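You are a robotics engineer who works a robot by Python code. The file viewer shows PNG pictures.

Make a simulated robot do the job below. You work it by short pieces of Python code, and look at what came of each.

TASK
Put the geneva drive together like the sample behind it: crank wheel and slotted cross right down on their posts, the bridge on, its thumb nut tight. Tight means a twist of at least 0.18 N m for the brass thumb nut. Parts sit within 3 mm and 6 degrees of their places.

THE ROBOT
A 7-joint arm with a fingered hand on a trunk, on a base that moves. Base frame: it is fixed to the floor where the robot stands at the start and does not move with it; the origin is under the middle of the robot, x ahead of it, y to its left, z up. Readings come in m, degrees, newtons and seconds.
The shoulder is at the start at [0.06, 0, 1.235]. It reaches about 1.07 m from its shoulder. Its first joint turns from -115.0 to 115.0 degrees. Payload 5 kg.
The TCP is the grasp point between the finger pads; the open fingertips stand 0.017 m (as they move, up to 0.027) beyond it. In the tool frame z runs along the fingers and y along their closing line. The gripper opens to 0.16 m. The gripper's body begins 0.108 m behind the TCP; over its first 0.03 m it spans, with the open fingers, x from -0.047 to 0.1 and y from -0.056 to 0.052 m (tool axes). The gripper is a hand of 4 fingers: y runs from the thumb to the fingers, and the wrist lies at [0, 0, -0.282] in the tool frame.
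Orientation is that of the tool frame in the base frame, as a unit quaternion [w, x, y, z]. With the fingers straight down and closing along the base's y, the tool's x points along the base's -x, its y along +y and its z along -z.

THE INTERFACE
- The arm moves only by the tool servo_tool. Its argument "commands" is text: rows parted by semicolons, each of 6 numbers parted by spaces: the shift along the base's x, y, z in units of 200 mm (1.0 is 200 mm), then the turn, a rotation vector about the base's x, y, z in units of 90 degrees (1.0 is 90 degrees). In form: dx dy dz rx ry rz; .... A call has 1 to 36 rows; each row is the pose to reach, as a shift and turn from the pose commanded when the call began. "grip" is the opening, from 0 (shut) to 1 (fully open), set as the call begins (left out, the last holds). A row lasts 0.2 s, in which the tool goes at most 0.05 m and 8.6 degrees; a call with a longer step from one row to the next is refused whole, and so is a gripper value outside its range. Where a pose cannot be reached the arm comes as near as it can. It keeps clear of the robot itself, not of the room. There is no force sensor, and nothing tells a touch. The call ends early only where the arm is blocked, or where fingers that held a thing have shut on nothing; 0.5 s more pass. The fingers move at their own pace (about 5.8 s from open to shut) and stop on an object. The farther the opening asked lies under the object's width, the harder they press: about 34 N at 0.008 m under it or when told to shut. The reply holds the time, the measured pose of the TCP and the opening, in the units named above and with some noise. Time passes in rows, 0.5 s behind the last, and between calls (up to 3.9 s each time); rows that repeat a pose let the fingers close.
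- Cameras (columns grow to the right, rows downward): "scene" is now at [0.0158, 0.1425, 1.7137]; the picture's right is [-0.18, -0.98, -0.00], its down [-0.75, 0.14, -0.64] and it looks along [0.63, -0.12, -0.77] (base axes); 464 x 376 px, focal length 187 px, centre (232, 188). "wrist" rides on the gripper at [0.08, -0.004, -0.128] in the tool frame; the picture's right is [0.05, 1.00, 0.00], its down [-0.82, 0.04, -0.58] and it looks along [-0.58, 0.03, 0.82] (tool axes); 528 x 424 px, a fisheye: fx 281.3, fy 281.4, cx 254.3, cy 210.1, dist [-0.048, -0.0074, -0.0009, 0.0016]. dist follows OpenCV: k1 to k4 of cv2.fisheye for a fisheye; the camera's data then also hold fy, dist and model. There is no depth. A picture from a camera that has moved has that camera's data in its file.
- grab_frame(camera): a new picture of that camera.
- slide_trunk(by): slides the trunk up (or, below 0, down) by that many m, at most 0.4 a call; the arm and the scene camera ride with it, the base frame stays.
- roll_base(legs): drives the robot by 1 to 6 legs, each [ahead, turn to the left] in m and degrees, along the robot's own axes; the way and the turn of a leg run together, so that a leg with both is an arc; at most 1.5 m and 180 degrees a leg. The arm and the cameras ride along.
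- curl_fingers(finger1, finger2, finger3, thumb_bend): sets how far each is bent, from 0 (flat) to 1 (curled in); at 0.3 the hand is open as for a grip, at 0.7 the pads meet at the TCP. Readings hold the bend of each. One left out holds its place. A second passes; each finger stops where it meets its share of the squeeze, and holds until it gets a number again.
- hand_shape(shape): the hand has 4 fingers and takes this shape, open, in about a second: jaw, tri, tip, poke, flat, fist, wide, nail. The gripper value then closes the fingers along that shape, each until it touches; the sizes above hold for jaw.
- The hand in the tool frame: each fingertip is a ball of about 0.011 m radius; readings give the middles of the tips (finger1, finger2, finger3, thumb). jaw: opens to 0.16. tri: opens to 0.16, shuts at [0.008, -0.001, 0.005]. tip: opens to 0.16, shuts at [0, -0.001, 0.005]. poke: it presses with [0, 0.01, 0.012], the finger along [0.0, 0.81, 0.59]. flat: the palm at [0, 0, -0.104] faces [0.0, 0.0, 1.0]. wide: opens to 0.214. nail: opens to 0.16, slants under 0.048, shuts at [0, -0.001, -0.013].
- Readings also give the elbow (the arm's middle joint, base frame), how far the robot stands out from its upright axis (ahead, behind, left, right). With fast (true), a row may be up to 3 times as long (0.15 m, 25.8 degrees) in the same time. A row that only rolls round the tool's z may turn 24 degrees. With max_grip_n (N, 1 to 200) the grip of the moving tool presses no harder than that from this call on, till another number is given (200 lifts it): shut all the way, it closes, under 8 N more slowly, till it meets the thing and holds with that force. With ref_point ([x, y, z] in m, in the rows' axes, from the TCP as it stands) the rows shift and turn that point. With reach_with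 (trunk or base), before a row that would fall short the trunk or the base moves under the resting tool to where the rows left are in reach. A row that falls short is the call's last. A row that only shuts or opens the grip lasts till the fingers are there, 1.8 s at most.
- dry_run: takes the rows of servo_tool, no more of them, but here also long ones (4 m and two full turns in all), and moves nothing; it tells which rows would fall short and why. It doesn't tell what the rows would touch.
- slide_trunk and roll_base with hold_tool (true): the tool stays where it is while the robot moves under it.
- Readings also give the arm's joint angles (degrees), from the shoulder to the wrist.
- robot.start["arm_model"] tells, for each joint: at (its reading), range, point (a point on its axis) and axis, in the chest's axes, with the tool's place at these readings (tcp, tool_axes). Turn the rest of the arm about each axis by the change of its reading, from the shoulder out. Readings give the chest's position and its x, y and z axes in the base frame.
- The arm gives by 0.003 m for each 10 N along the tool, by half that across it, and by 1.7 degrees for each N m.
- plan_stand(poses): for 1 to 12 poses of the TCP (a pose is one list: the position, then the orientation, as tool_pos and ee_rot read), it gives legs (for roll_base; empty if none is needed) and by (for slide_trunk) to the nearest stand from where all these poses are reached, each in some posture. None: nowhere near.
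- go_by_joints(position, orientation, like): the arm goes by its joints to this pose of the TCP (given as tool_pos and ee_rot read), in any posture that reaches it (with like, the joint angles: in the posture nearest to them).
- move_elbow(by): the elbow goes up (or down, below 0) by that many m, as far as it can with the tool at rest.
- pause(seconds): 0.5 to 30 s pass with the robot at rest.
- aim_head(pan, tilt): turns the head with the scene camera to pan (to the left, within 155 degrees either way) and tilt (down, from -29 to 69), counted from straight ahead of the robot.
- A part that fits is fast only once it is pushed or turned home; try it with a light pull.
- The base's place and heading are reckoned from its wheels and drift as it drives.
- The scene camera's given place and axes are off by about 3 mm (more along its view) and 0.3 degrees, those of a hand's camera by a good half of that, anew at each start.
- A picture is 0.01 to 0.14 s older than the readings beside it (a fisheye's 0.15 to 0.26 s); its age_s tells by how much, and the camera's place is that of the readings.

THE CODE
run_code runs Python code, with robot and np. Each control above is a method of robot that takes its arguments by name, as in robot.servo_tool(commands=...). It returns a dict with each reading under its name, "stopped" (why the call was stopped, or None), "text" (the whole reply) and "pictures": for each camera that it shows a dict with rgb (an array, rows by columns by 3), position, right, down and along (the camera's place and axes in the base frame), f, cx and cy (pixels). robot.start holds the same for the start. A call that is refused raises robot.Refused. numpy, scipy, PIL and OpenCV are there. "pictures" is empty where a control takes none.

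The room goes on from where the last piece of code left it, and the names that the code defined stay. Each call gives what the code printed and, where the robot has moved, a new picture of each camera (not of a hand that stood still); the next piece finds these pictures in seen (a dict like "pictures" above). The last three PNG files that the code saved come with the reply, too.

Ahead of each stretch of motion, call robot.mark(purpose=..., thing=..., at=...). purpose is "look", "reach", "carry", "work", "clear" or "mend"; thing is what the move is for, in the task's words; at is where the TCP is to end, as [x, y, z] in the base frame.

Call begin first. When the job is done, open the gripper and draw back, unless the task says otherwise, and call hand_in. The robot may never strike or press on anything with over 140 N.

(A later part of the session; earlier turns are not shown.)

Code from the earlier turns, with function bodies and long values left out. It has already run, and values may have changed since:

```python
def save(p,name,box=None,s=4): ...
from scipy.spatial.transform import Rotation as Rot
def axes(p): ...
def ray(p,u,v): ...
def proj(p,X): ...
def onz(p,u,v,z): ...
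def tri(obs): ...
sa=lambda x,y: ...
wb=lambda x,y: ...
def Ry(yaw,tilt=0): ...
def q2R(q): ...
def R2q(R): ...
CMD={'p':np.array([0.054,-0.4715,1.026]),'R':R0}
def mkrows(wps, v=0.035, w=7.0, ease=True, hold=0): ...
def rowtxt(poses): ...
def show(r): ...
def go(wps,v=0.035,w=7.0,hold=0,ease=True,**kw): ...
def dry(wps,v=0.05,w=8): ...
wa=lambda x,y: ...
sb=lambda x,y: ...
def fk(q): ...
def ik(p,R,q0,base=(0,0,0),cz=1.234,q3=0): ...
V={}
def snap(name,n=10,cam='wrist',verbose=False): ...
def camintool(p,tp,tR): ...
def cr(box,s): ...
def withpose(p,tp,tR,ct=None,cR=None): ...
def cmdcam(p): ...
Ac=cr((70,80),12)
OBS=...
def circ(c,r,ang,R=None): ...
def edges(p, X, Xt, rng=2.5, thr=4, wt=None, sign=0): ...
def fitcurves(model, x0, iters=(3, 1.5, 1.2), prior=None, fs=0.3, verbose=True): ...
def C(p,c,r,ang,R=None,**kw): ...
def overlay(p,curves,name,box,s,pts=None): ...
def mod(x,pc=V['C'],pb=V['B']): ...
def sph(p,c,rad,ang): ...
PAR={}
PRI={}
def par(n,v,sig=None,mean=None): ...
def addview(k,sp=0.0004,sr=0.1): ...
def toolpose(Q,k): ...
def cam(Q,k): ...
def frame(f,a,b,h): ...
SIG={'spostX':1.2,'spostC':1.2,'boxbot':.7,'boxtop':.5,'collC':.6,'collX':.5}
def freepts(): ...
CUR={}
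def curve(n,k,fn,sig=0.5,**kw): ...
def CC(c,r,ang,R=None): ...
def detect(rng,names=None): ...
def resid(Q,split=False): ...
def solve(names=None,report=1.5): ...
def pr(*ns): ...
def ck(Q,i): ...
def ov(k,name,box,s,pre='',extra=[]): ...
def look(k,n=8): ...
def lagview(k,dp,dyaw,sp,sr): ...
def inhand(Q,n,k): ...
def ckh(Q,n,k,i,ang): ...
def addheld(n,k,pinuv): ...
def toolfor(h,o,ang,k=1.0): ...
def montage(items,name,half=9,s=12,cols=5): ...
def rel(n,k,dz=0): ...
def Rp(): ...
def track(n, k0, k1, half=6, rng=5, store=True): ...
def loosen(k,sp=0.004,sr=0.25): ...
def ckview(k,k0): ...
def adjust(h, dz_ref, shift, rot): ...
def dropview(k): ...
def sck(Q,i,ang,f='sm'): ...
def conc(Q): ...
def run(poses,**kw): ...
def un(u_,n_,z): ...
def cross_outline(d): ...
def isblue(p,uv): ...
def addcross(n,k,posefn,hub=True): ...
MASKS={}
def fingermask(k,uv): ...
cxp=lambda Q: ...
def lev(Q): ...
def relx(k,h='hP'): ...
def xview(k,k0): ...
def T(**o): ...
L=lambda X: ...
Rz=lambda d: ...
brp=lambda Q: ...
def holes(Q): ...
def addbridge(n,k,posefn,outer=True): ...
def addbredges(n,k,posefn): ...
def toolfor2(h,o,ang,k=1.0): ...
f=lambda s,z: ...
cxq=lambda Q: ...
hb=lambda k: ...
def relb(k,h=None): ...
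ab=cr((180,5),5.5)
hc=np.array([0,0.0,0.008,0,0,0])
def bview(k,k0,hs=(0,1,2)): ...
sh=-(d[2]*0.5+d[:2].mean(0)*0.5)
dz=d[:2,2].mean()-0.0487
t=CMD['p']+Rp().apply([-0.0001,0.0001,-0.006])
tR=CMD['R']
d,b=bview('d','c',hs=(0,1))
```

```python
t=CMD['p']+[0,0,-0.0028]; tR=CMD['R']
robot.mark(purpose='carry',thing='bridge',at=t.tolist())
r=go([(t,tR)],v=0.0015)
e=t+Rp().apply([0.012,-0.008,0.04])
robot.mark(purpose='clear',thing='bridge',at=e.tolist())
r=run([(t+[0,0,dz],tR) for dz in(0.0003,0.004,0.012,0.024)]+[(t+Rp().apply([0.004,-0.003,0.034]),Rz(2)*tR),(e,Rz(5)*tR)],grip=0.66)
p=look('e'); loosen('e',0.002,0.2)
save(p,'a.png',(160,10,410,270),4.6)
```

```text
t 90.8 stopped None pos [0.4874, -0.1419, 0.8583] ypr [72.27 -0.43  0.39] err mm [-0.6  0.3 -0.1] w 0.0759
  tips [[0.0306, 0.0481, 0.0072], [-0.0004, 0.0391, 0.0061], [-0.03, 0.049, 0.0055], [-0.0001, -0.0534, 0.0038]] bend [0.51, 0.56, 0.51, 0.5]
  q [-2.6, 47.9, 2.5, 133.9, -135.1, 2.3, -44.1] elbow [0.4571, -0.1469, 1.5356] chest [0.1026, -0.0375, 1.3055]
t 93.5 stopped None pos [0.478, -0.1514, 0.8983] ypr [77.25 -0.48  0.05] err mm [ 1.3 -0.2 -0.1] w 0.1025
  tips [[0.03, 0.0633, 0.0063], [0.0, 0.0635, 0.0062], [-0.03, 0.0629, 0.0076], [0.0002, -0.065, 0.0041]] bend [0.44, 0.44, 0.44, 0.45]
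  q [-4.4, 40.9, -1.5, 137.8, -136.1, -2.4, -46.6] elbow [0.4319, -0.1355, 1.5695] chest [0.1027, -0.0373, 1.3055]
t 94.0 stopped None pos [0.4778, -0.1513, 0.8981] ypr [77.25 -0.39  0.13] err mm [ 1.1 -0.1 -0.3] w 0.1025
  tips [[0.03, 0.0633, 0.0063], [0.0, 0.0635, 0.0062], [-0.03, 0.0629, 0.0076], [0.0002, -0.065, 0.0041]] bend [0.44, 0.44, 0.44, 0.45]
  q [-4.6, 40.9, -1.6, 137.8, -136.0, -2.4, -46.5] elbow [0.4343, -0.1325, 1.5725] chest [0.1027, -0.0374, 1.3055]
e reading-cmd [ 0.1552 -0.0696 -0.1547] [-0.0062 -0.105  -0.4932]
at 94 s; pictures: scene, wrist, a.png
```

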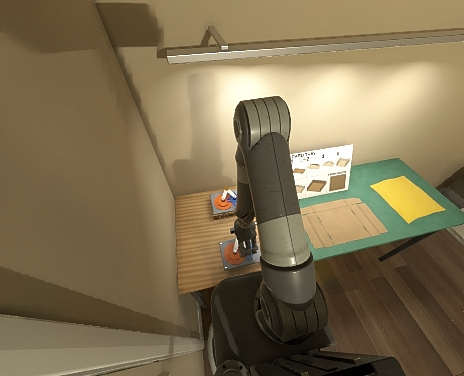

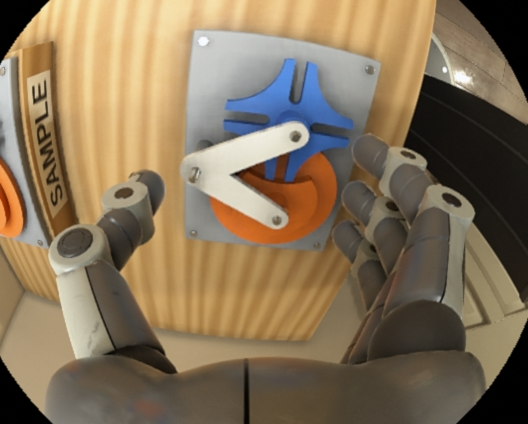

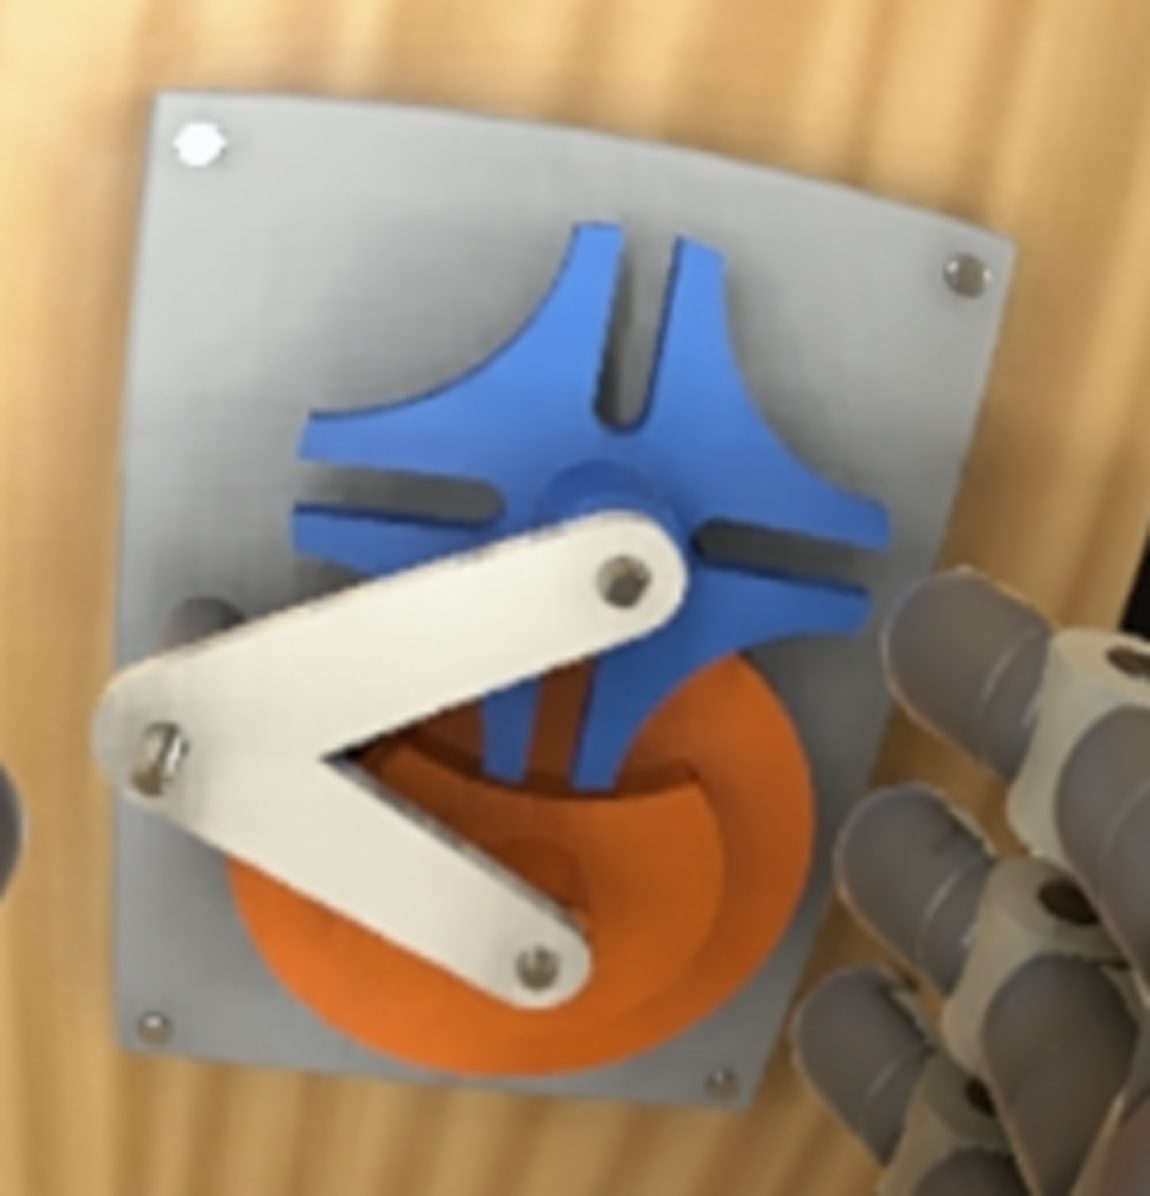

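```python
ea=cr((160,10),4.6)
for k in 'bcd': dropview(k)
for n_,uv in dict(scrBR=(200,144),scrFR=(967,275),scrBL=(153,1028),scrFL=(721,1085),cornBR=(155,88),cornFR=(1018,241),cornBL=(119,1050),cornFL=(749,1110),stud=(150,782)).items(): OBS[n_]['e']=ea(*uv)
curve('pck0e','e',lambda Q:sck(Q,0,np.r_[np.arange(5,190,7)],'pl'))
par('brp',[0,0,0.0445,0,0,0])
def brq(Q): return frame(Q['pl'],*Q['brp'][:3]),Rot.from_euler('z',Q['pl'][3])*Rot.from_rotvec(Q['brp'][3:])
solve(['ve'],0)
addbridge('pbr','e',brq); addbredges('pbr','e',brq); del CUR['pbreh2'],CUR['pbreh0'],CUR['pbreh1']
MASKS['e']=[(0,122,312,424),(0,150,528,424)]; addcross('pcx','e',cxq,hub=False); CUR['pcxe0']['kw']=dict(wt=[0,0,1],sign=1,thr=4)
PRI['brp']=(np.array([0,0,0.0445,0,0,0]),np.array([.0003,.0003,.005,.03,.03,.01]))
for rng in(2,1.3): detect(rng,['pbre','pcxe','pck0e']); solve()
pr('brp','cxp','hstud','hpil','pnuthole')
ov('e','a.png',(160,10,410,270),4.2)
Q=dict(PAR); pA=cam(Q,'A'); nh=PAR['pnuthole']
print(np.linalg.norm(onz(pA,*Ac(140,280),nh[2])-onz(pA,*Ac(378,280),nh[2])),np.linalg.norm(onz(pA,*Ac(256,137),nh[2])-onz(pA,*Ac(260,423),nh[2])))
pB=cam(Q,'B')
overlay(pB,[circ(frame(PAR['sm'],*PAR['stud'],h),0.012,np.arange(0,360,6)) for h in(0.0445,0.0565)]+[circ(frame(PAR['sm'],x,0,PAR['brp'][2]),0.0091,np.arange(0,360,6)) for x in(0,.07)],'b.png',(175,300,270,362),12)
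dry([([0.42,-0.24,0.89],Ry(105)),([nh[0],nh[1],0.845],Ry(125)),([nh[0],nh[1],0.816],Ry(125)),([0.38,-0.28,0.88],Ry(130)),([0.52,-0.153,0.89],Ry(165))])
```

```text
cost 220.5 2002 {'postC:B': 2.0, 'scrBR:a': 1.5, 'scrBL:e': 1.7, 'cornBL:L': 1.9, 'cornBL:Q': 1.7, 'cornBR:L': 1.7, 'scrFR:A': 1.5, 'scrFR:U': 1.9, 'cornFR:U': 1.8, 'cornFL:L': 2.0, 'scornFL:D': 1.9}
cost 220.7 2002 {'postC:B': 2.0, 'scrBR:a': 1.5, 'scrBL:e': 1.7, 'cornBL:L': 1.9, 'cornBL:Q': 1.7, 'cornBR:L': 1.7, 'scrFR:A': 1.5, 'scrFR:U': 1.9, 'cornFR:U': 1.8, 'cornFL:L': 2.0, 'scornFL:D': 1.9}
brp [-0.05 -0.1  44.21 -1.35  1.44 -3.94] +- [ 0.23  0.18  0.46 11.24  8.76  4.35]
cxp [18.27  0.93] +- [0.34 1.8 ]
hstud [56.37] +- [0.27]
hpil [38.19] +- [0.29]
pnuthole [ 364.43 -292.96  810.34] +- [0.83 1.33 1.25]
0.027212716320237154 0.027193135738708636
every row is in reach
fingertips at the last pose, as now bent (base frame): [[0.533, -0.222, 0.883], [0.504, -0.214, 0.884], [0.475, -0.206, 0.883], [0.537, -0.09, 0.886]]
at 94 s; pictures: scene, wrist, a.png, b.png
```

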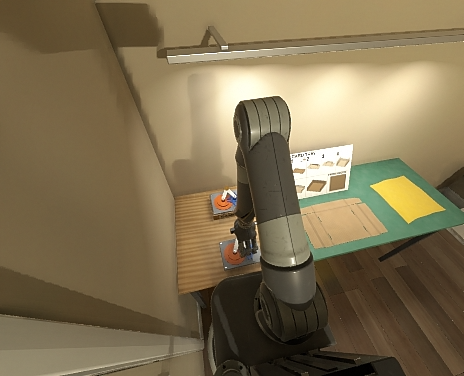

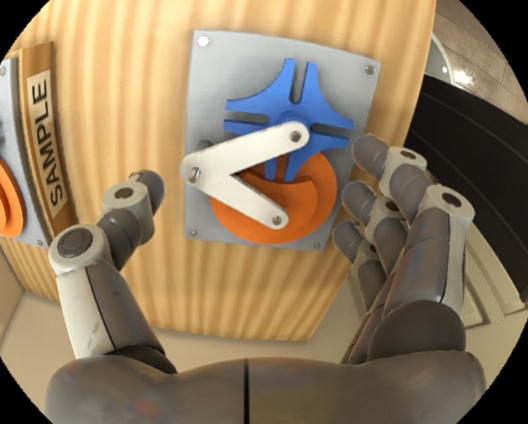

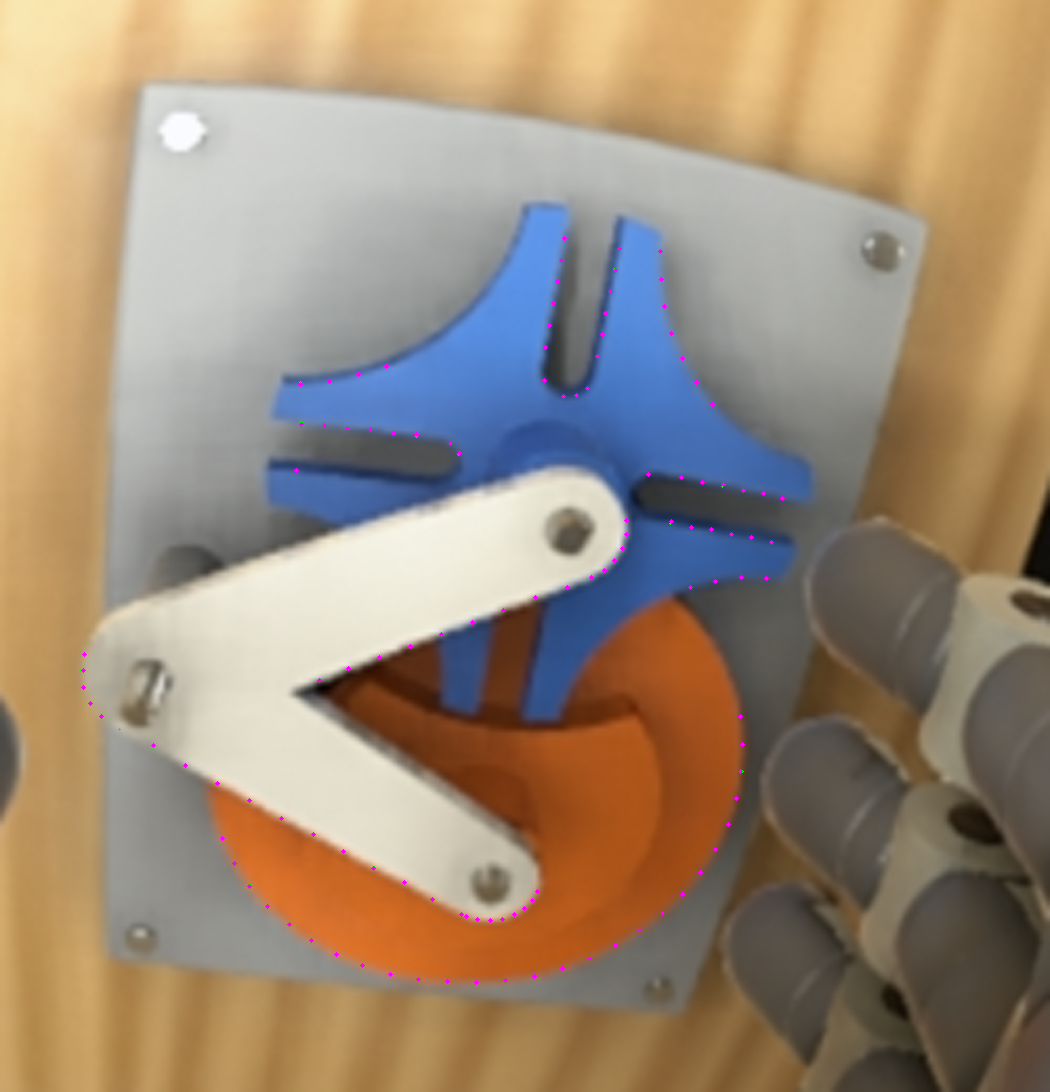

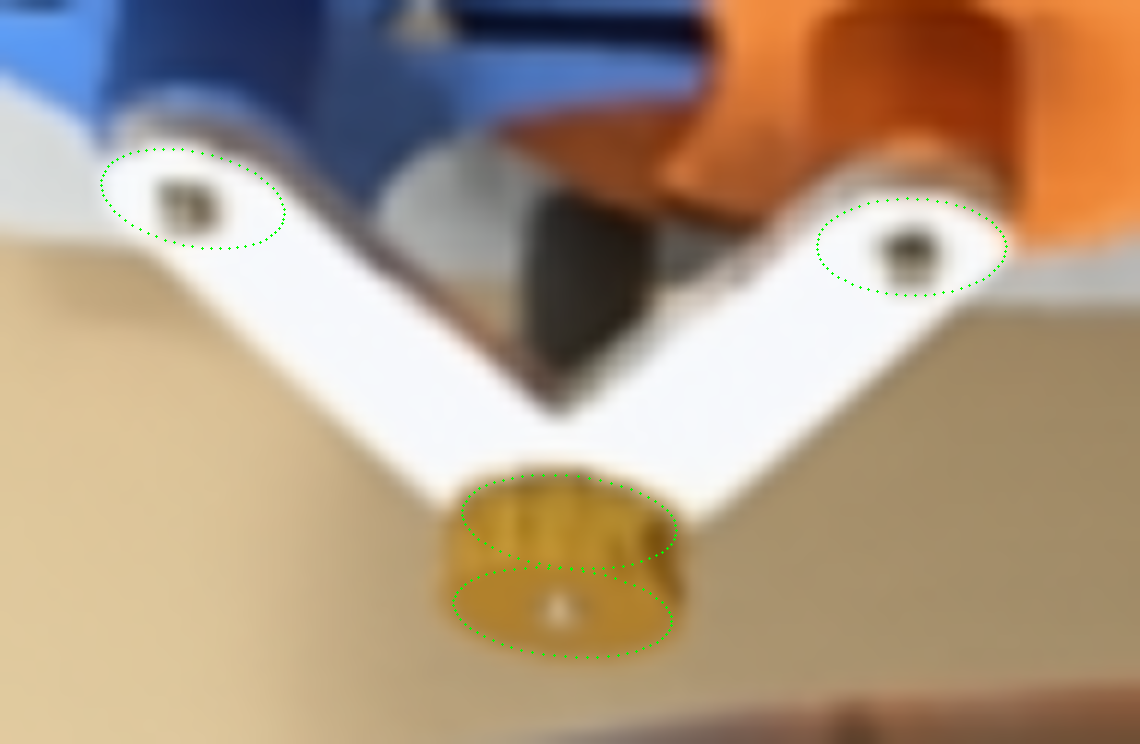

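```python
t=np.array([nh[0],nh[1],0.838])+Ry(125).apply([0,0.001,0])
robot.mark(purpose='reach',thing='brass thumb nut',at=t.tolist())
r=robot.hand_shape(shape='tip')
r=go([([0.425,-0.225,0.895],Ry(102)),([0.378,-0.278,0.865],Ry(121)),(t,Ry(125))],v=0.022,grip=0.27)
p=look('f'); loosen('f',0.0015,0.15)
save(p,'a.png',(170,120,340,240),7)
```

```text
t 97.6 stopped None pos [0.3659, -0.2945, 0.8374] ypr [125.08  -0.21  -0.15] err mm [ 2.3 -1.  -0.6] w 0.0431
  tips [[0.0298, 0.1219, -0.0123], [-0.0002, 0.0285, 0.0046], [-0.0299, 0.1225, -0.0123], [0.0006, -0.0342, 0.0025]] bend [0.03, 0.61, 0.02, 0.59]
  q [36.6, 52.1, 6.7, 136.0, -148.5, 10.4, -123.9] elbow [0.3459, -0.3283, 1.5094] chest [0.1032, -0.0378, 1.3053]
t 98.1 stopped None pos [0.3658, -0.2945, 0.8377] ypr [125.08  -0.26   0.  ] err mm [ 2.2 -1.  -0.3] w 0.0438
  tips [[0.0298, 0.1219, -0.0123], [0.0006, 0.0324, 0.0059], [-0.0307, 0.1221, -0.0114], [0.0, -0.0339, 0.0037]] bend [0.03, 0.6, 0.03, 0.59]
  q [36.6, 52.0, 6.7, 136.0, -148.6, 10.5, -123.8] elbow [0.3459, -0.3283, 1.5094] chest [0.103, -0.0377, 1.3052]
f reading-cmd [ 0.6838 -0.8243  1.501 ] [ 0.324   0.0481 -0.1175]
at 98 s; pictures: scene, wrist, a.png
```

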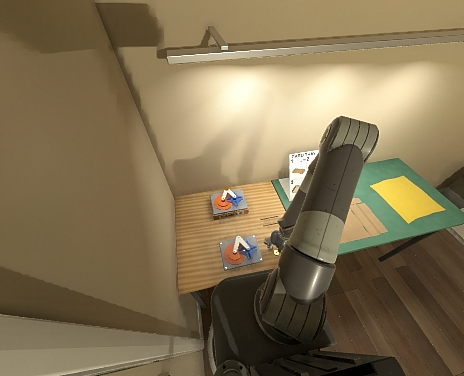

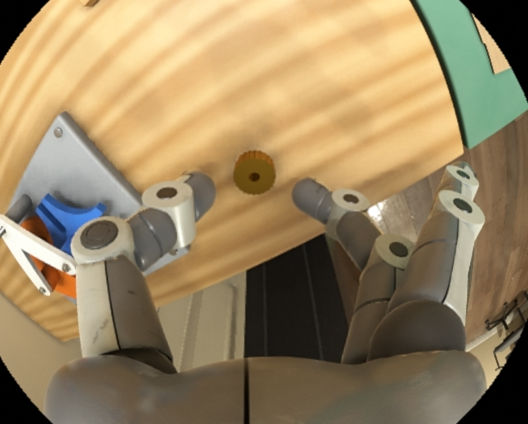

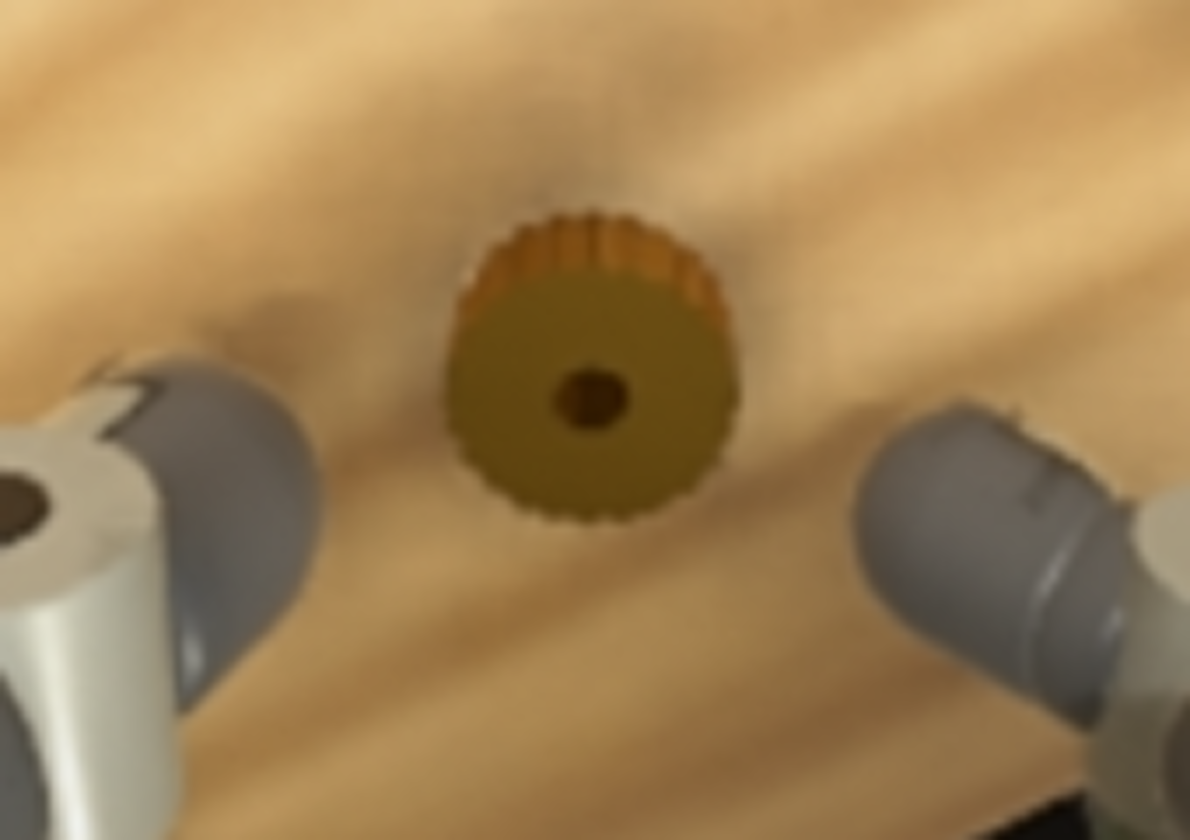

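```python
fa=cr((170,120),7)
OBS['nuthole']['f']=fa(592,399); SIG['nuthole']=0.3
for k in 'LM': track('nuthole','G',k,half=5)
track('scrBR','e','f',half=5,store=False)
par('nd',[0.013,0.003,0.012],[.001,.001,.002])
def addnut(n,k,posefn,camang,near=True,far=np.arange(-80,81,10)):
    def f(z,j,ang):
        def fn(Q): o,R=posefn(Q); return CC(o-R.apply([0,0,z*Q['nd'][2]]),Q['nd'][j],ang,R)
        return fn
    curve(n+k+'h',k,f(0,1,np.arange(0,360,30)),thr=3); curve(n+k+'t',k,f(0,0,camang+180+far),sig=.7)
    if near: curve(n+k+'b',k,f(1,0,camang+np.arange(-45,46,9)),sig=.7,thr=3); curve(n+k+'n',k,f(0,0,camang+np.arange(-45,46,15)),sig=1,thr=3)
addnut('nut','f',lambda Q:(Q['pnuthole'],Rot.identity()),305)
solve(['vf'],0); detect(2,['nutf']); solve(); pr('pnuthole','nd','vf')
tp,tRm=toolpose(PAR,'f'); off=tp-CMD['p']; print(off, tRm.inv().apply(PAR['pnuthole']-tp))
t=np.r_[PAR['pnuthole'][:2]-off[:2],0.8168-off[2]*0.5]+Ry(125).apply([0,0.0005,0])
robot.mark(purpose='reach',thing='brass thumb nut',at=t.tolist())
r=go([(t+[0,0,0.012],Ry(125)),(t,Ry(125))],v=0.006)
p=look('g'); loosen('g',0.003,0.15)
addnut('nut','g',lambda Q:(Q['pnuthole'],Rot.identity()),305)
save(V['f'],'b.png',(0,95,200,290),5); save(V['g'],'c.png',(0,110,200,305),5)
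detect(3,['nutg']); solve(['vg'],0); detect(1.5,['nutg']); solve(['vg'],0)
tp,tRm=toolpose(PAR,'g'); print(tp,tp-CMD['p'], tRm.inv().apply(PAR['pnuthole']-tp))
ov('g','a.png',(170,130,340,250),7)
```

```text
track nuthole [0.  0.3] 0.98
  track nuthole [-0.1  0.1] 0.99
  track scrBR [-6.1  3.9] 0.44
cost 224.3 2062 {'postC:B': 2.0, 'scrBR:a': 1.5, 'scrBL:e': 1.7, 'cornBL:L': 1.8, 'cornBL:Q': 1.7, 'cornBR:L': 1.7, 'scrFR:A': 1.5, 'scrFR:U': 1.9, 'cornFR:U': 1.8, 'cornFL:L': 2.0, 'scornFL:D': 1.9}
pnuthole [ 364.19 -293.18  810.14] +- [0.66 0.79 0.88]
nd [13.26  3.22 11.94] +- [0.17 0.1  0.58]
vf [ 1.03  0.13 -0.32 -0.01  0.03 -0.  ] +- [0.85 1.07 1.38 2.61 2.61 2.62]
[ 0.0014 -0.0003  0.0004] [-0.0009  0.0003  0.0283]
t 99.6 stopped None pos [0.3612, -0.2933, 0.8178] ypr [124.97  -0.26   0.  ] err mm [-1.2 -0.1  1.2] w 0.0441
  tips [[0.0305, 0.1175, -0.0093], [0.0006, 0.0324, 0.0059], [-0.0307, 0.1221, -0.0114], [0.0, -0.0339, 0.0037]] bend [0.06, 0.59, 0.03, 0.59]
  q [40.4, 55.8, 9.8, 134.7, -144.0, 14.7, -132.5] elbow [0.3336, -0.3506, 1.4915] chest [0.1029, -0.0368, 1.3051]
t 100.1 stopped None pos [0.3612, -0.2933, 0.8182] ypr [124.97  -0.15  -0.05] err mm [-1.2 -0.1  1.6] w 0.0424
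  tips [[0.03, 0.1156, -0.0062], [0.0006, 0.0324, 0.0059], [-0.0307, 0.1221, -0.0114], [0.0, -0.0339, 0.0037]] bend [0.08, 0.59, 0.03, 0.6]
  q [40.5, 55.8, 9.9, 134.7, -144.0, 14.7, -132.5] elbow [0.3314, -0.35, 1.4884] chest [0.1029, -0.0365, 1.305]
g reading-cmd [0.0536 0.7879 2.7969] [ 0.1764  0.1036 -0.1024]
[ 0.3622 -0.2927  0.8188] [-0.0003  0.0005  0.0022] [ 0.0016 -0.0014  0.0086]
at 100 s; pictures: scene, wrist, b.png, c.png, a.png
```

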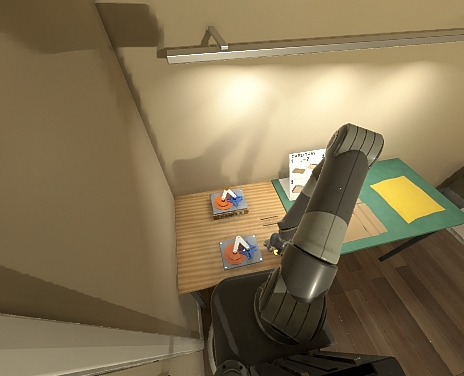

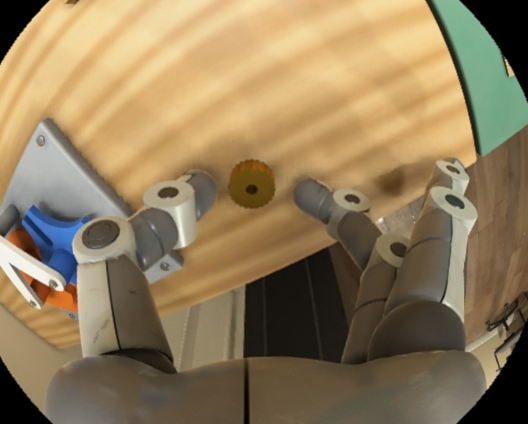

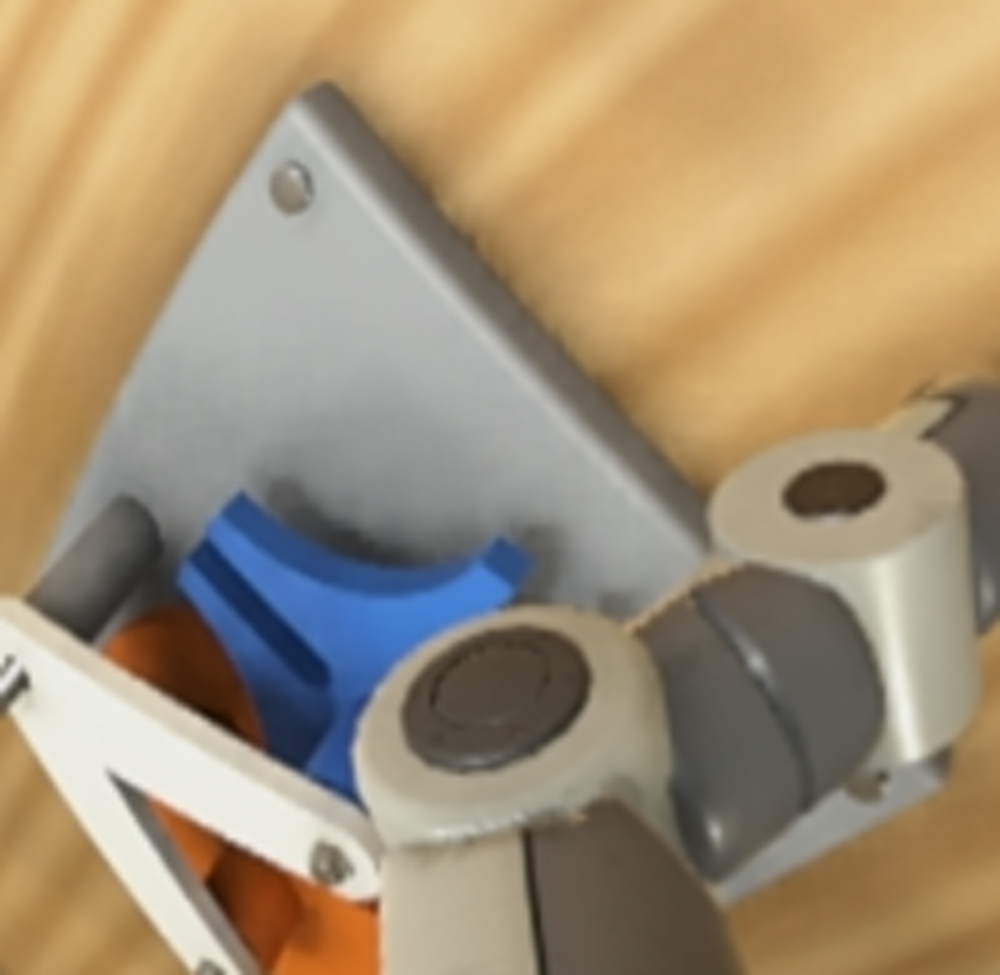

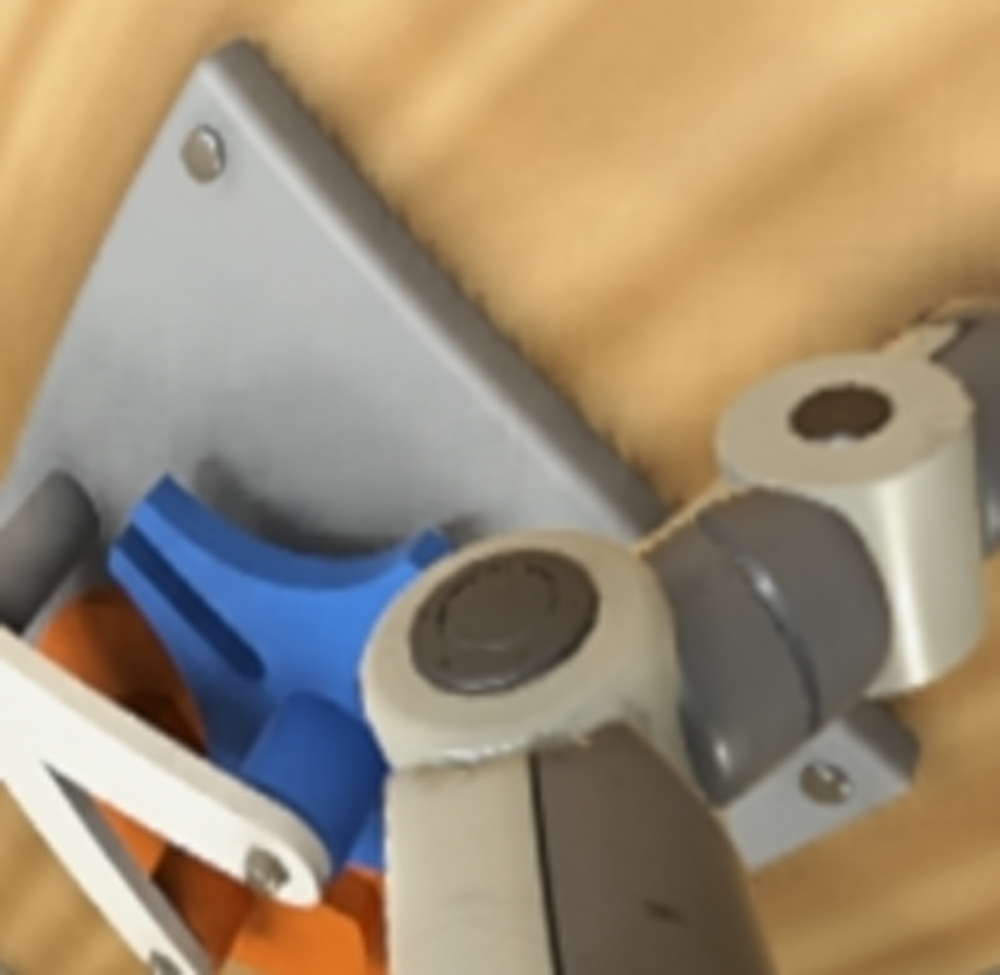

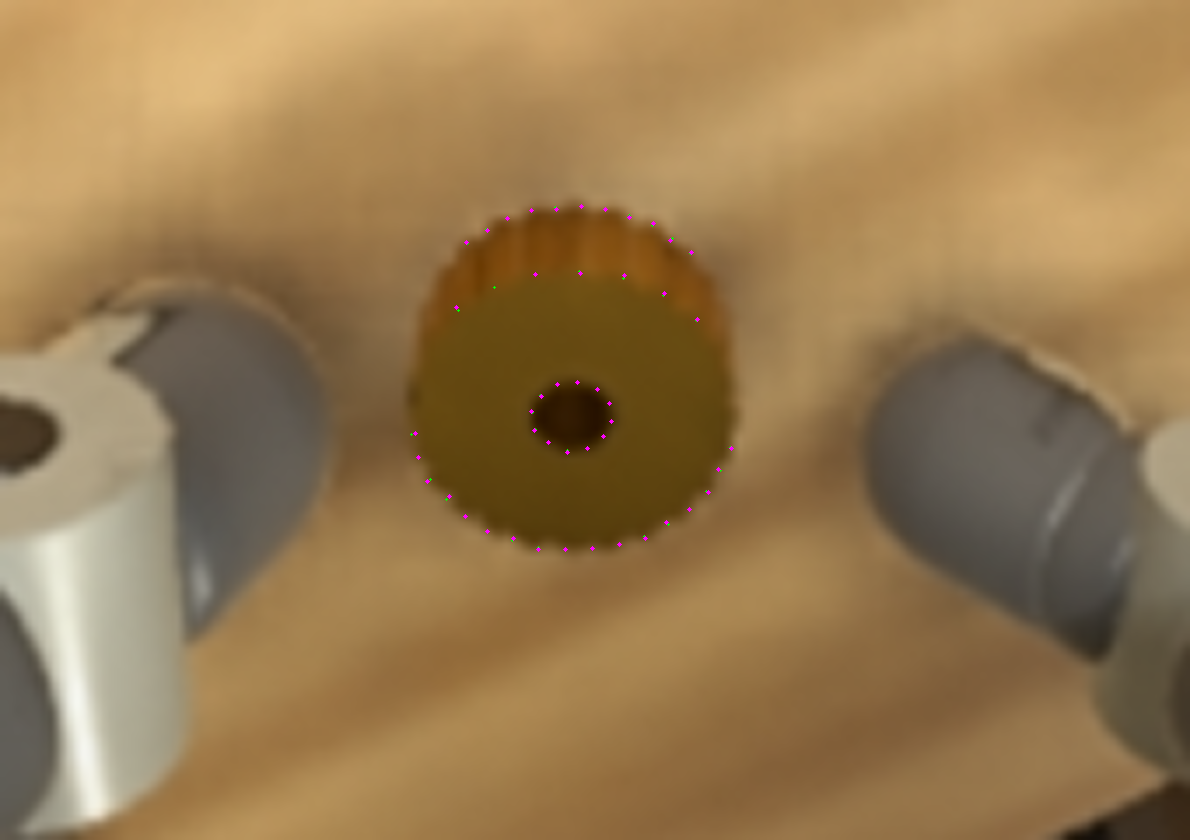

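```python
fb_=cr((0,95),5); gb_=cr((0,110),5)
OBS['scrBR']['f']=fb_(289,190); OBS['scrBR']['g']=gb_(202,155); OBS['scrFR']['g']=gb_(825,784)
for k in 'fg':
    MASKS[k]=[(68,212,528,424),(0,232,50,424),(0,250,528,424)]; addcross('pcx',k,cxq,hub=False); CUR['pcx'+k+'0']['kw']=dict(wt=[0,0,1],sign=1,thr=4)
solve(['vf','vg'],0); detect(1.5,['pcxf','pcxg']); solve(); pr('pnuthole','nd','vg')
tp,tRm=toolpose(PAR,'g'); e=tRm.inv().apply(PAR['pnuthole']-tp); print(tp-CMD['p'],e)
t=CMD['p']+CMD['R'].apply([e[0]-0.0002,e[1]+0.0005,0])+[0,0,(tp-CMD['p'])[2]]
robot.mark(purpose='reach',thing='brass thumb nut',at=t.tolist())
r=go([(t,CMD['R'])])
r=go([(t,CMD['R'])],grip=0,max_grip_n=9)
p=look('h'); loosen('h',0.003,0.15)
par('hh',[0,0,0.0088,0,0,0],[.005,.005,.002,.02,.02,1e-4]); addnut('hh','h',hb('h'),180,far=np.arange(-50,51,10))
for rng in(3,1.5): detect(rng,['hhh']); solve(['hh'],0)
pr('hh'); ov('h','a.png',(170,130,340,250),7)
```

```text
cost 229.9 2169 {'postC:B': 2.0, 'scrBR:a': 1.5, 'scrBL:e': 1.7, 'cornBL:L': 1.8, 'cornBL:Q': 1.7, 'cornBR:L': 1.7, 'scrFR:A': 1.5, 'scrFR:U': 1.9, 'cornFR:U': 1.8, 'cornFL:L': 2.0, 'scornFL:D': 1.9}
pnuthole [ 364.1  -293.38  809.97] +- [0.6  0.59 0.71]
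nd [13.27  3.24 11.92] +- [0.09 0.07 0.39]
vg [-0.22 -0.2   0.95  0.32  0.59 -0.18] +- [0.74 0.78 0.52 2.32 2.18 1.82]
[-0.0002  0.0002  0.0024] [ 0.0014 -0.0013  0.009 ]
t 100.8 stopped None pos [0.3619, -0.2931, 0.8181] ypr [125.08  -0.26   0.  ] err mm [-1.9  0.6 -0.8] w 0.0428
  tips [[0.0302, 0.1235, -0.0138], [0.0007, 0.0321, 0.0065], [-0.0307, 0.1221, -0.0114], [0.0, -0.0361, 0.0043]] bend [0.03, 0.59, 0.03, 0.59]
  q [40.2, 55.6, 9.7, 134.6, -143.7, 14.2, -132.4] elbow [0.3358, -0.3489, 1.4885] chest [0.1032, -0.0368, 1.3049]
t 102.5 stopped None pos [0.3622, -0.2933, 0.818] ypr [125.08  -0.31  -0.1 ] err mm [-1.6  0.4 -0.9] w 0.0212
  tips [[0.0305, 0.1115, -0.0048], [0.0004, 0.0202, 0.0063], [-0.0302, 0.112, -0.0044], [0.0002, -0.0242, 0.004]] bend [0.13, 0.66, 0.12, 0.64]
  q [40.3, 55.6, 9.7, 134.6, -143.8, 14.2, -132.4] elbow [0.3358, -0.3489, 1.4885] chest [0.1032, -0.0369, 1.305]
t 103.0 stopped None pos [0.3622, -0.2933, 0.818] ypr [125.08  -0.31  -0.1 ] err mm [-1.6  0.4 -0.9] w 0.0212
  tips [[0.0303, 0.099, 0.003], [0.0004, 0.0202, 0.0063], [-0.0297, 0.1008, 0.002], [0.0002, -0.0242, 0.004]] bend [0.23, 0.66, 0.21, 0.64]
  q [40.3, 55.6, 9.7, 134.6, -143.8, 14.2, -132.4] elbow [0.3358, -0.3489, 1.4885] chest [0.1032, -0.0368, 1.305]
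h reading-cmd [-0.0371 -1.4591  0.2278] [ 0.2194  0.0267 -0.0285]
hh [-0.33 -0.76  9.09 10.1  12.41 -0.  ] +- [ 0.46  0.11  0.78 17.04 13.72  0.1 ]
at 103 s; pictures: scene, wrist, a.png
```

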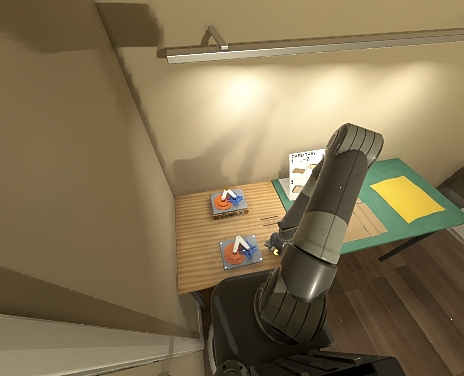

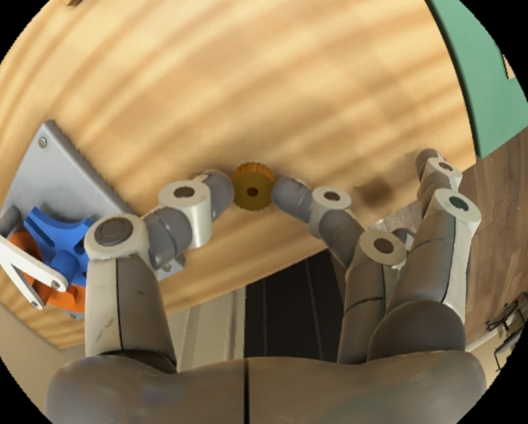

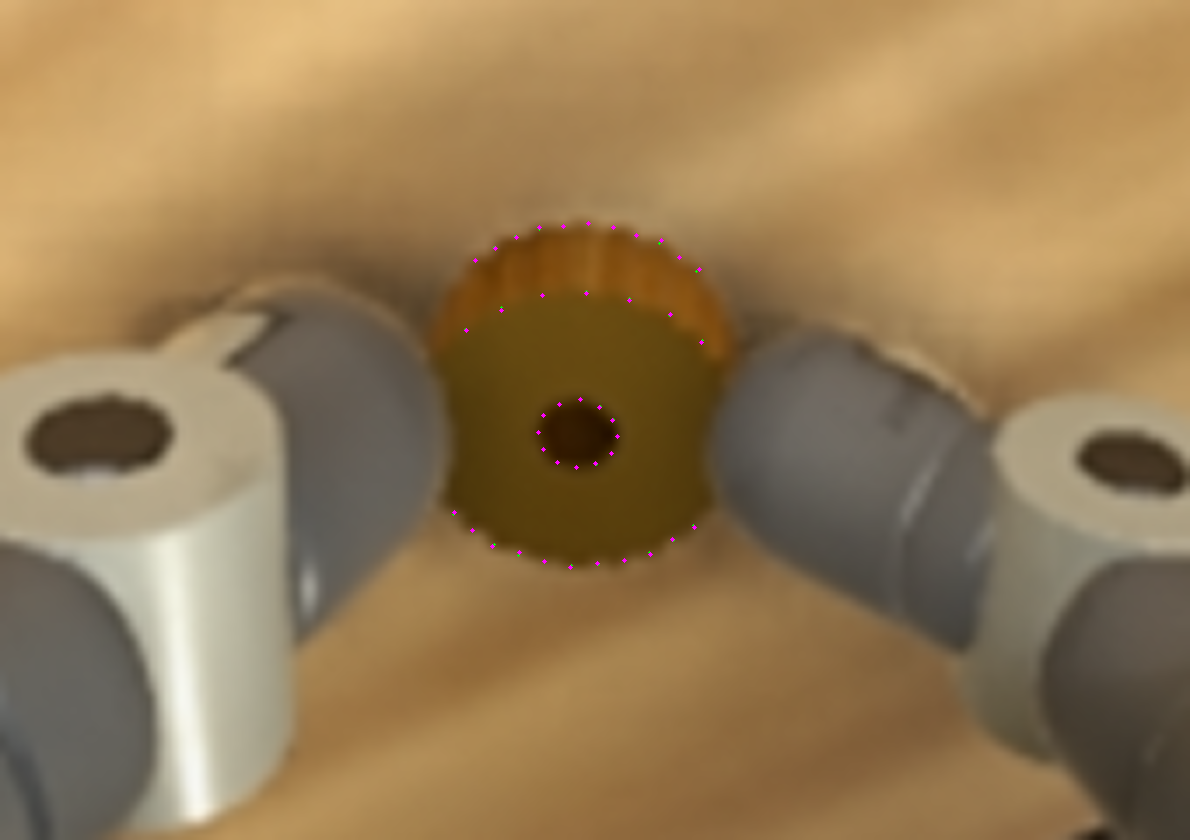

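```python
t=CMD['p']+[0,0,0.009]
robot.mark(purpose='carry',thing='brass thumb nut',at=t.tolist())
r=go([(t,CMD['R'])],v=0.003)
def nutin(k,k0):
    par('h'+k,PAR['h'+k0],[.005,.005,.002,.05,.05,1e-4]); addnut('h'+k,k,hb(k),180,far=np.arange(-50,51,10))
    for rng in(3,1.5): detect(rng,['h'+k+k]); solve(['h'+k],0)
    pr('h'+k); e=CUR['h'+k+k+'h']['E']; print('hole px',e[0].mean(0))
p=look('i'); loosen('i',0.003,0.15); nutin('i','h'); print(CUR['hhhh']['E'][0].mean(0))
ov('i','a.png',(170,130,340,250),7)
```

```text
t 104.1 stopped None pos [0.3639, -0.2943, 0.8267] ypr [125.08  -0.15  -0.05] err mm [ 0.1 -0.6 -1.2] w 0.0212
  tips [[0.0298, 0.0947, 0.005], [0.0004, 0.0202, 0.0063], [-0.0302, 0.0939, 0.004], [0.0002, -0.0242, 0.004]] bend [0.27, 0.66, 0.27, 0.64]
  q [39.6, 54.0, 9.3, 135.3, -142.9, 13.1, -132.2] elbow [0.3383, -0.3439, 1.4983] chest [0.1032, -0.0368, 1.305]
t 104.6 stopped None pos [0.3639, -0.2943, 0.8266] ypr [125.08  -0.26   0.  ] err mm [ 0.1 -0.6 -1.3] w 0.0212
  tips [[0.0298, 0.0947, 0.005], [0.0004, 0.0202, 0.0063], [-0.0302, 0.0939, 0.004], [0.0002, -0.0242, 0.004]] bend [0.27, 0.66, 0.27, 0.64]
  q [39.6, 54.0, 9.2, 135.3, -142.8, 13.1, -132.2] elbow [0.3376, -0.3425, 1.5] chest [0.1033, -0.0369, 1.305]
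i reading-cmd [ 0.1526 -0.9791  0.2373] [0.2267 0.1448 0.0136]
hi [-0.3  -1.03  9.26 66.28  7.61 -0.  ] +- [ 0.46  0.11  0.79 26.43 16.79  0.1 ]
hole px [251.617  191.2868]
[252.0683 191.5628]
at 105 s; pictures: scene, wrist, a.png
```

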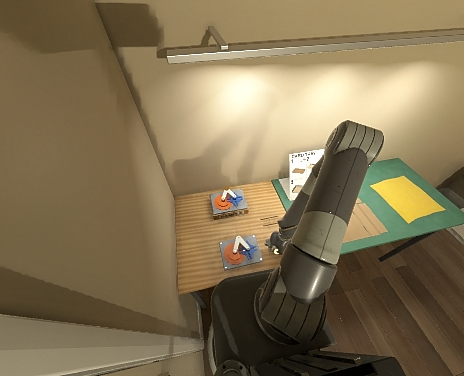

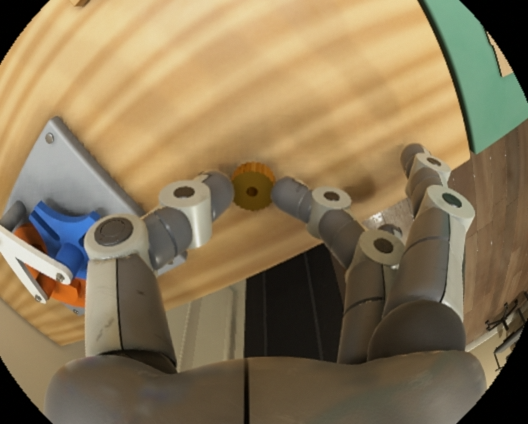

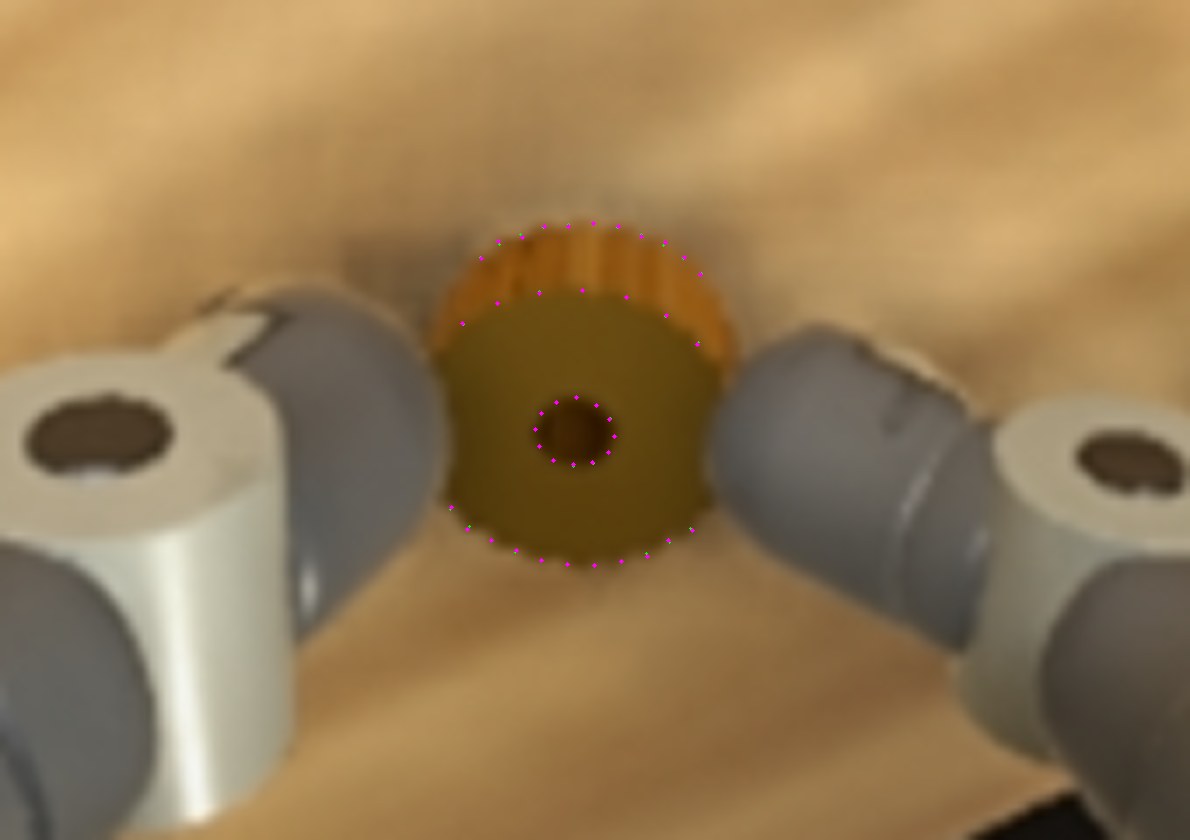

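```python
r=robot.pause(seconds=1.5); show(r); p=snap('j',8); p['r']=r; addview('j'); nutin('j','i')
save(np.clip(128+4*(V['j']['rgb']-V['i']['rgb']),0,255),'a.png',(170,130,340,250),6)
```

```text
t 106.1 stopped None pos [0.3639, -0.2943, 0.8265] ypr [125.08  -0.26   0.  ] err mm [ 0.1 -0.6 -1.4] w 0.0207
  tips [[0.0298, 0.0947, 0.005], [0.0004, 0.0202, 0.0063], [-0.0302, 0.0939, 0.004], [0.0002, -0.0242, 0.004]] bend [0.27, 0.66, 0.27, 0.64]
  q [39.6, 54.0, 9.2, 135.2, -142.8, 13.1, -132.2] elbow [0.3347, -0.3422, 1.5008] chest [0.1033, -0.0369, 1.305]
j reading-cmd [ 0.1615 -0.9809  0.233 ] [0.2254 0.1414 0.0123]
hj [-0.4  -0.96  9.55 65.81  7.57 -0.  ] +- [ 0.46  0.11  0.79 25.32 16.83  0.1 ]
hole px [251.7647 191.1923]
at 106 s; pictures: scene, wrist, a.png
```

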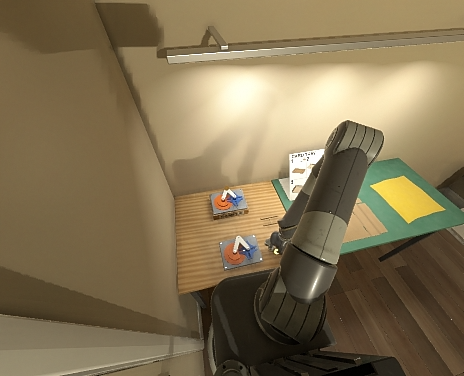

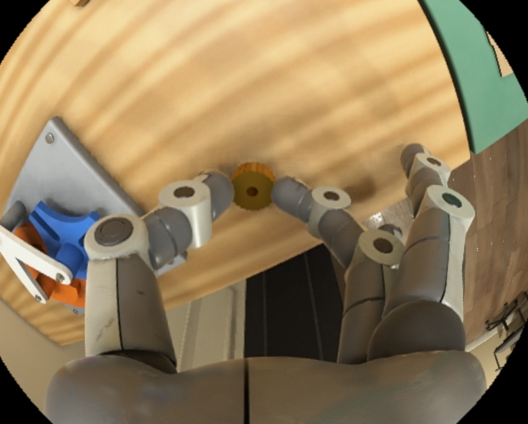

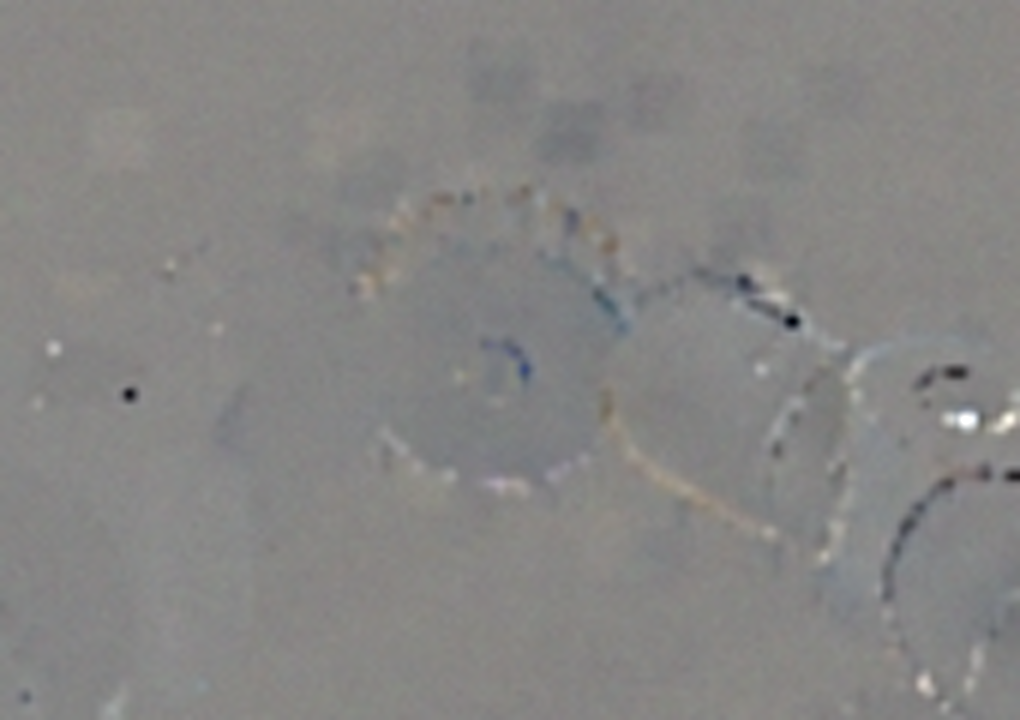

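```python
for k in 'hi': dropview(k)
hn=PAR['hj'].copy(); hn[2]=0.0093; hn[0]=-0.0003; hn[3]=0.058; hn[4]=0.002
ST=lambda h:frame(PAR['pl'],*PAR['stud'],h)
tp,tR=toolfor(hn,ST(0.0564+0.012+0.004),np.radians(160)); print(tp)
c=CMD['p'].copy(); f=lambda s,z:np.r_[(c+(tp-c)*s)[:2],z]
from scipy.spatial.transform import Slerp
sl=Slerp([0,1],Rot.concatenate([CMD['R'],tR]))
robot.mark(purpose='carry',thing='brass thumb nut',at=tp.tolist())
poses=mkrows([(f(0.05,0.86),sl(0.1)),(f(0.3,0.895),sl(0.4)),(f(0.85,0.905),sl(0.95)),(f(1,0.90),tR)],v=0.022)+[(tp+[0,0,dz],tR) for dz in(0.006,0.0025,0)]
r=run(poses)
p=look('k'); loosen('k',0.002,0.2); nutin('k','j')
ov('k','a.png',(150,70,400,300),5)
```

```text
[ 0.5185 -0.1543  0.8895]
t 109.6 stopped None pos [0.5187, -0.1554, 0.8899] ypr [159.72  -0.23  -3.22] err mm [ 0.2 -1.1  0.4] w 0.0205
  tips [[0.0298, 0.0947, 0.005], [0.0004, 0.0202, 0.0063], [-0.0302, 0.0939, 0.004], [0.0002, -0.0242, 0.004]] bend [0.27, 0.66, 0.27, 0.64]
  q [-5.0, 43.6, -2.8, 130.9, -135.3, -8.9, -126.7] elbow [0.4408, -0.1345, 1.5583] chest [0.1032, -0.0368, 1.3043]
t 110.1 stopped None pos [0.5187, -0.1552, 0.8902] ypr [159.72  -0.23  -3.22] err mm [ 0.2 -0.9  0.7] w 0.0205
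  tips [[0.0298, 0.0947, 0.005], [0.0004, 0.0202, 0.0063], [-0.0302, 0.0939, 0.004], [0.0002, -0.0242, 0.004]] bend [0.27, 0.66, 0.27, 0.64]
  q [-4.9, 43.5, -2.8, 130.9, -135.3, -8.9, -126.7] elbow [0.4408, -0.1345, 1.5583] chest [0.103, -0.0367, 1.3043]
k reading-cmd [ 1.3068 -0.774   0.7942] [-0.1125  0.2428 -0.3522]
hk [-0.53 -0.91  9.8  45.35 13.87 -0.  ] +- [ 0.47  0.13  0.8  25.61 16.93  0.1 ]
hole px [252.2083 191.1477]
at 110 s; pictures: scene, wrist, a.png
```

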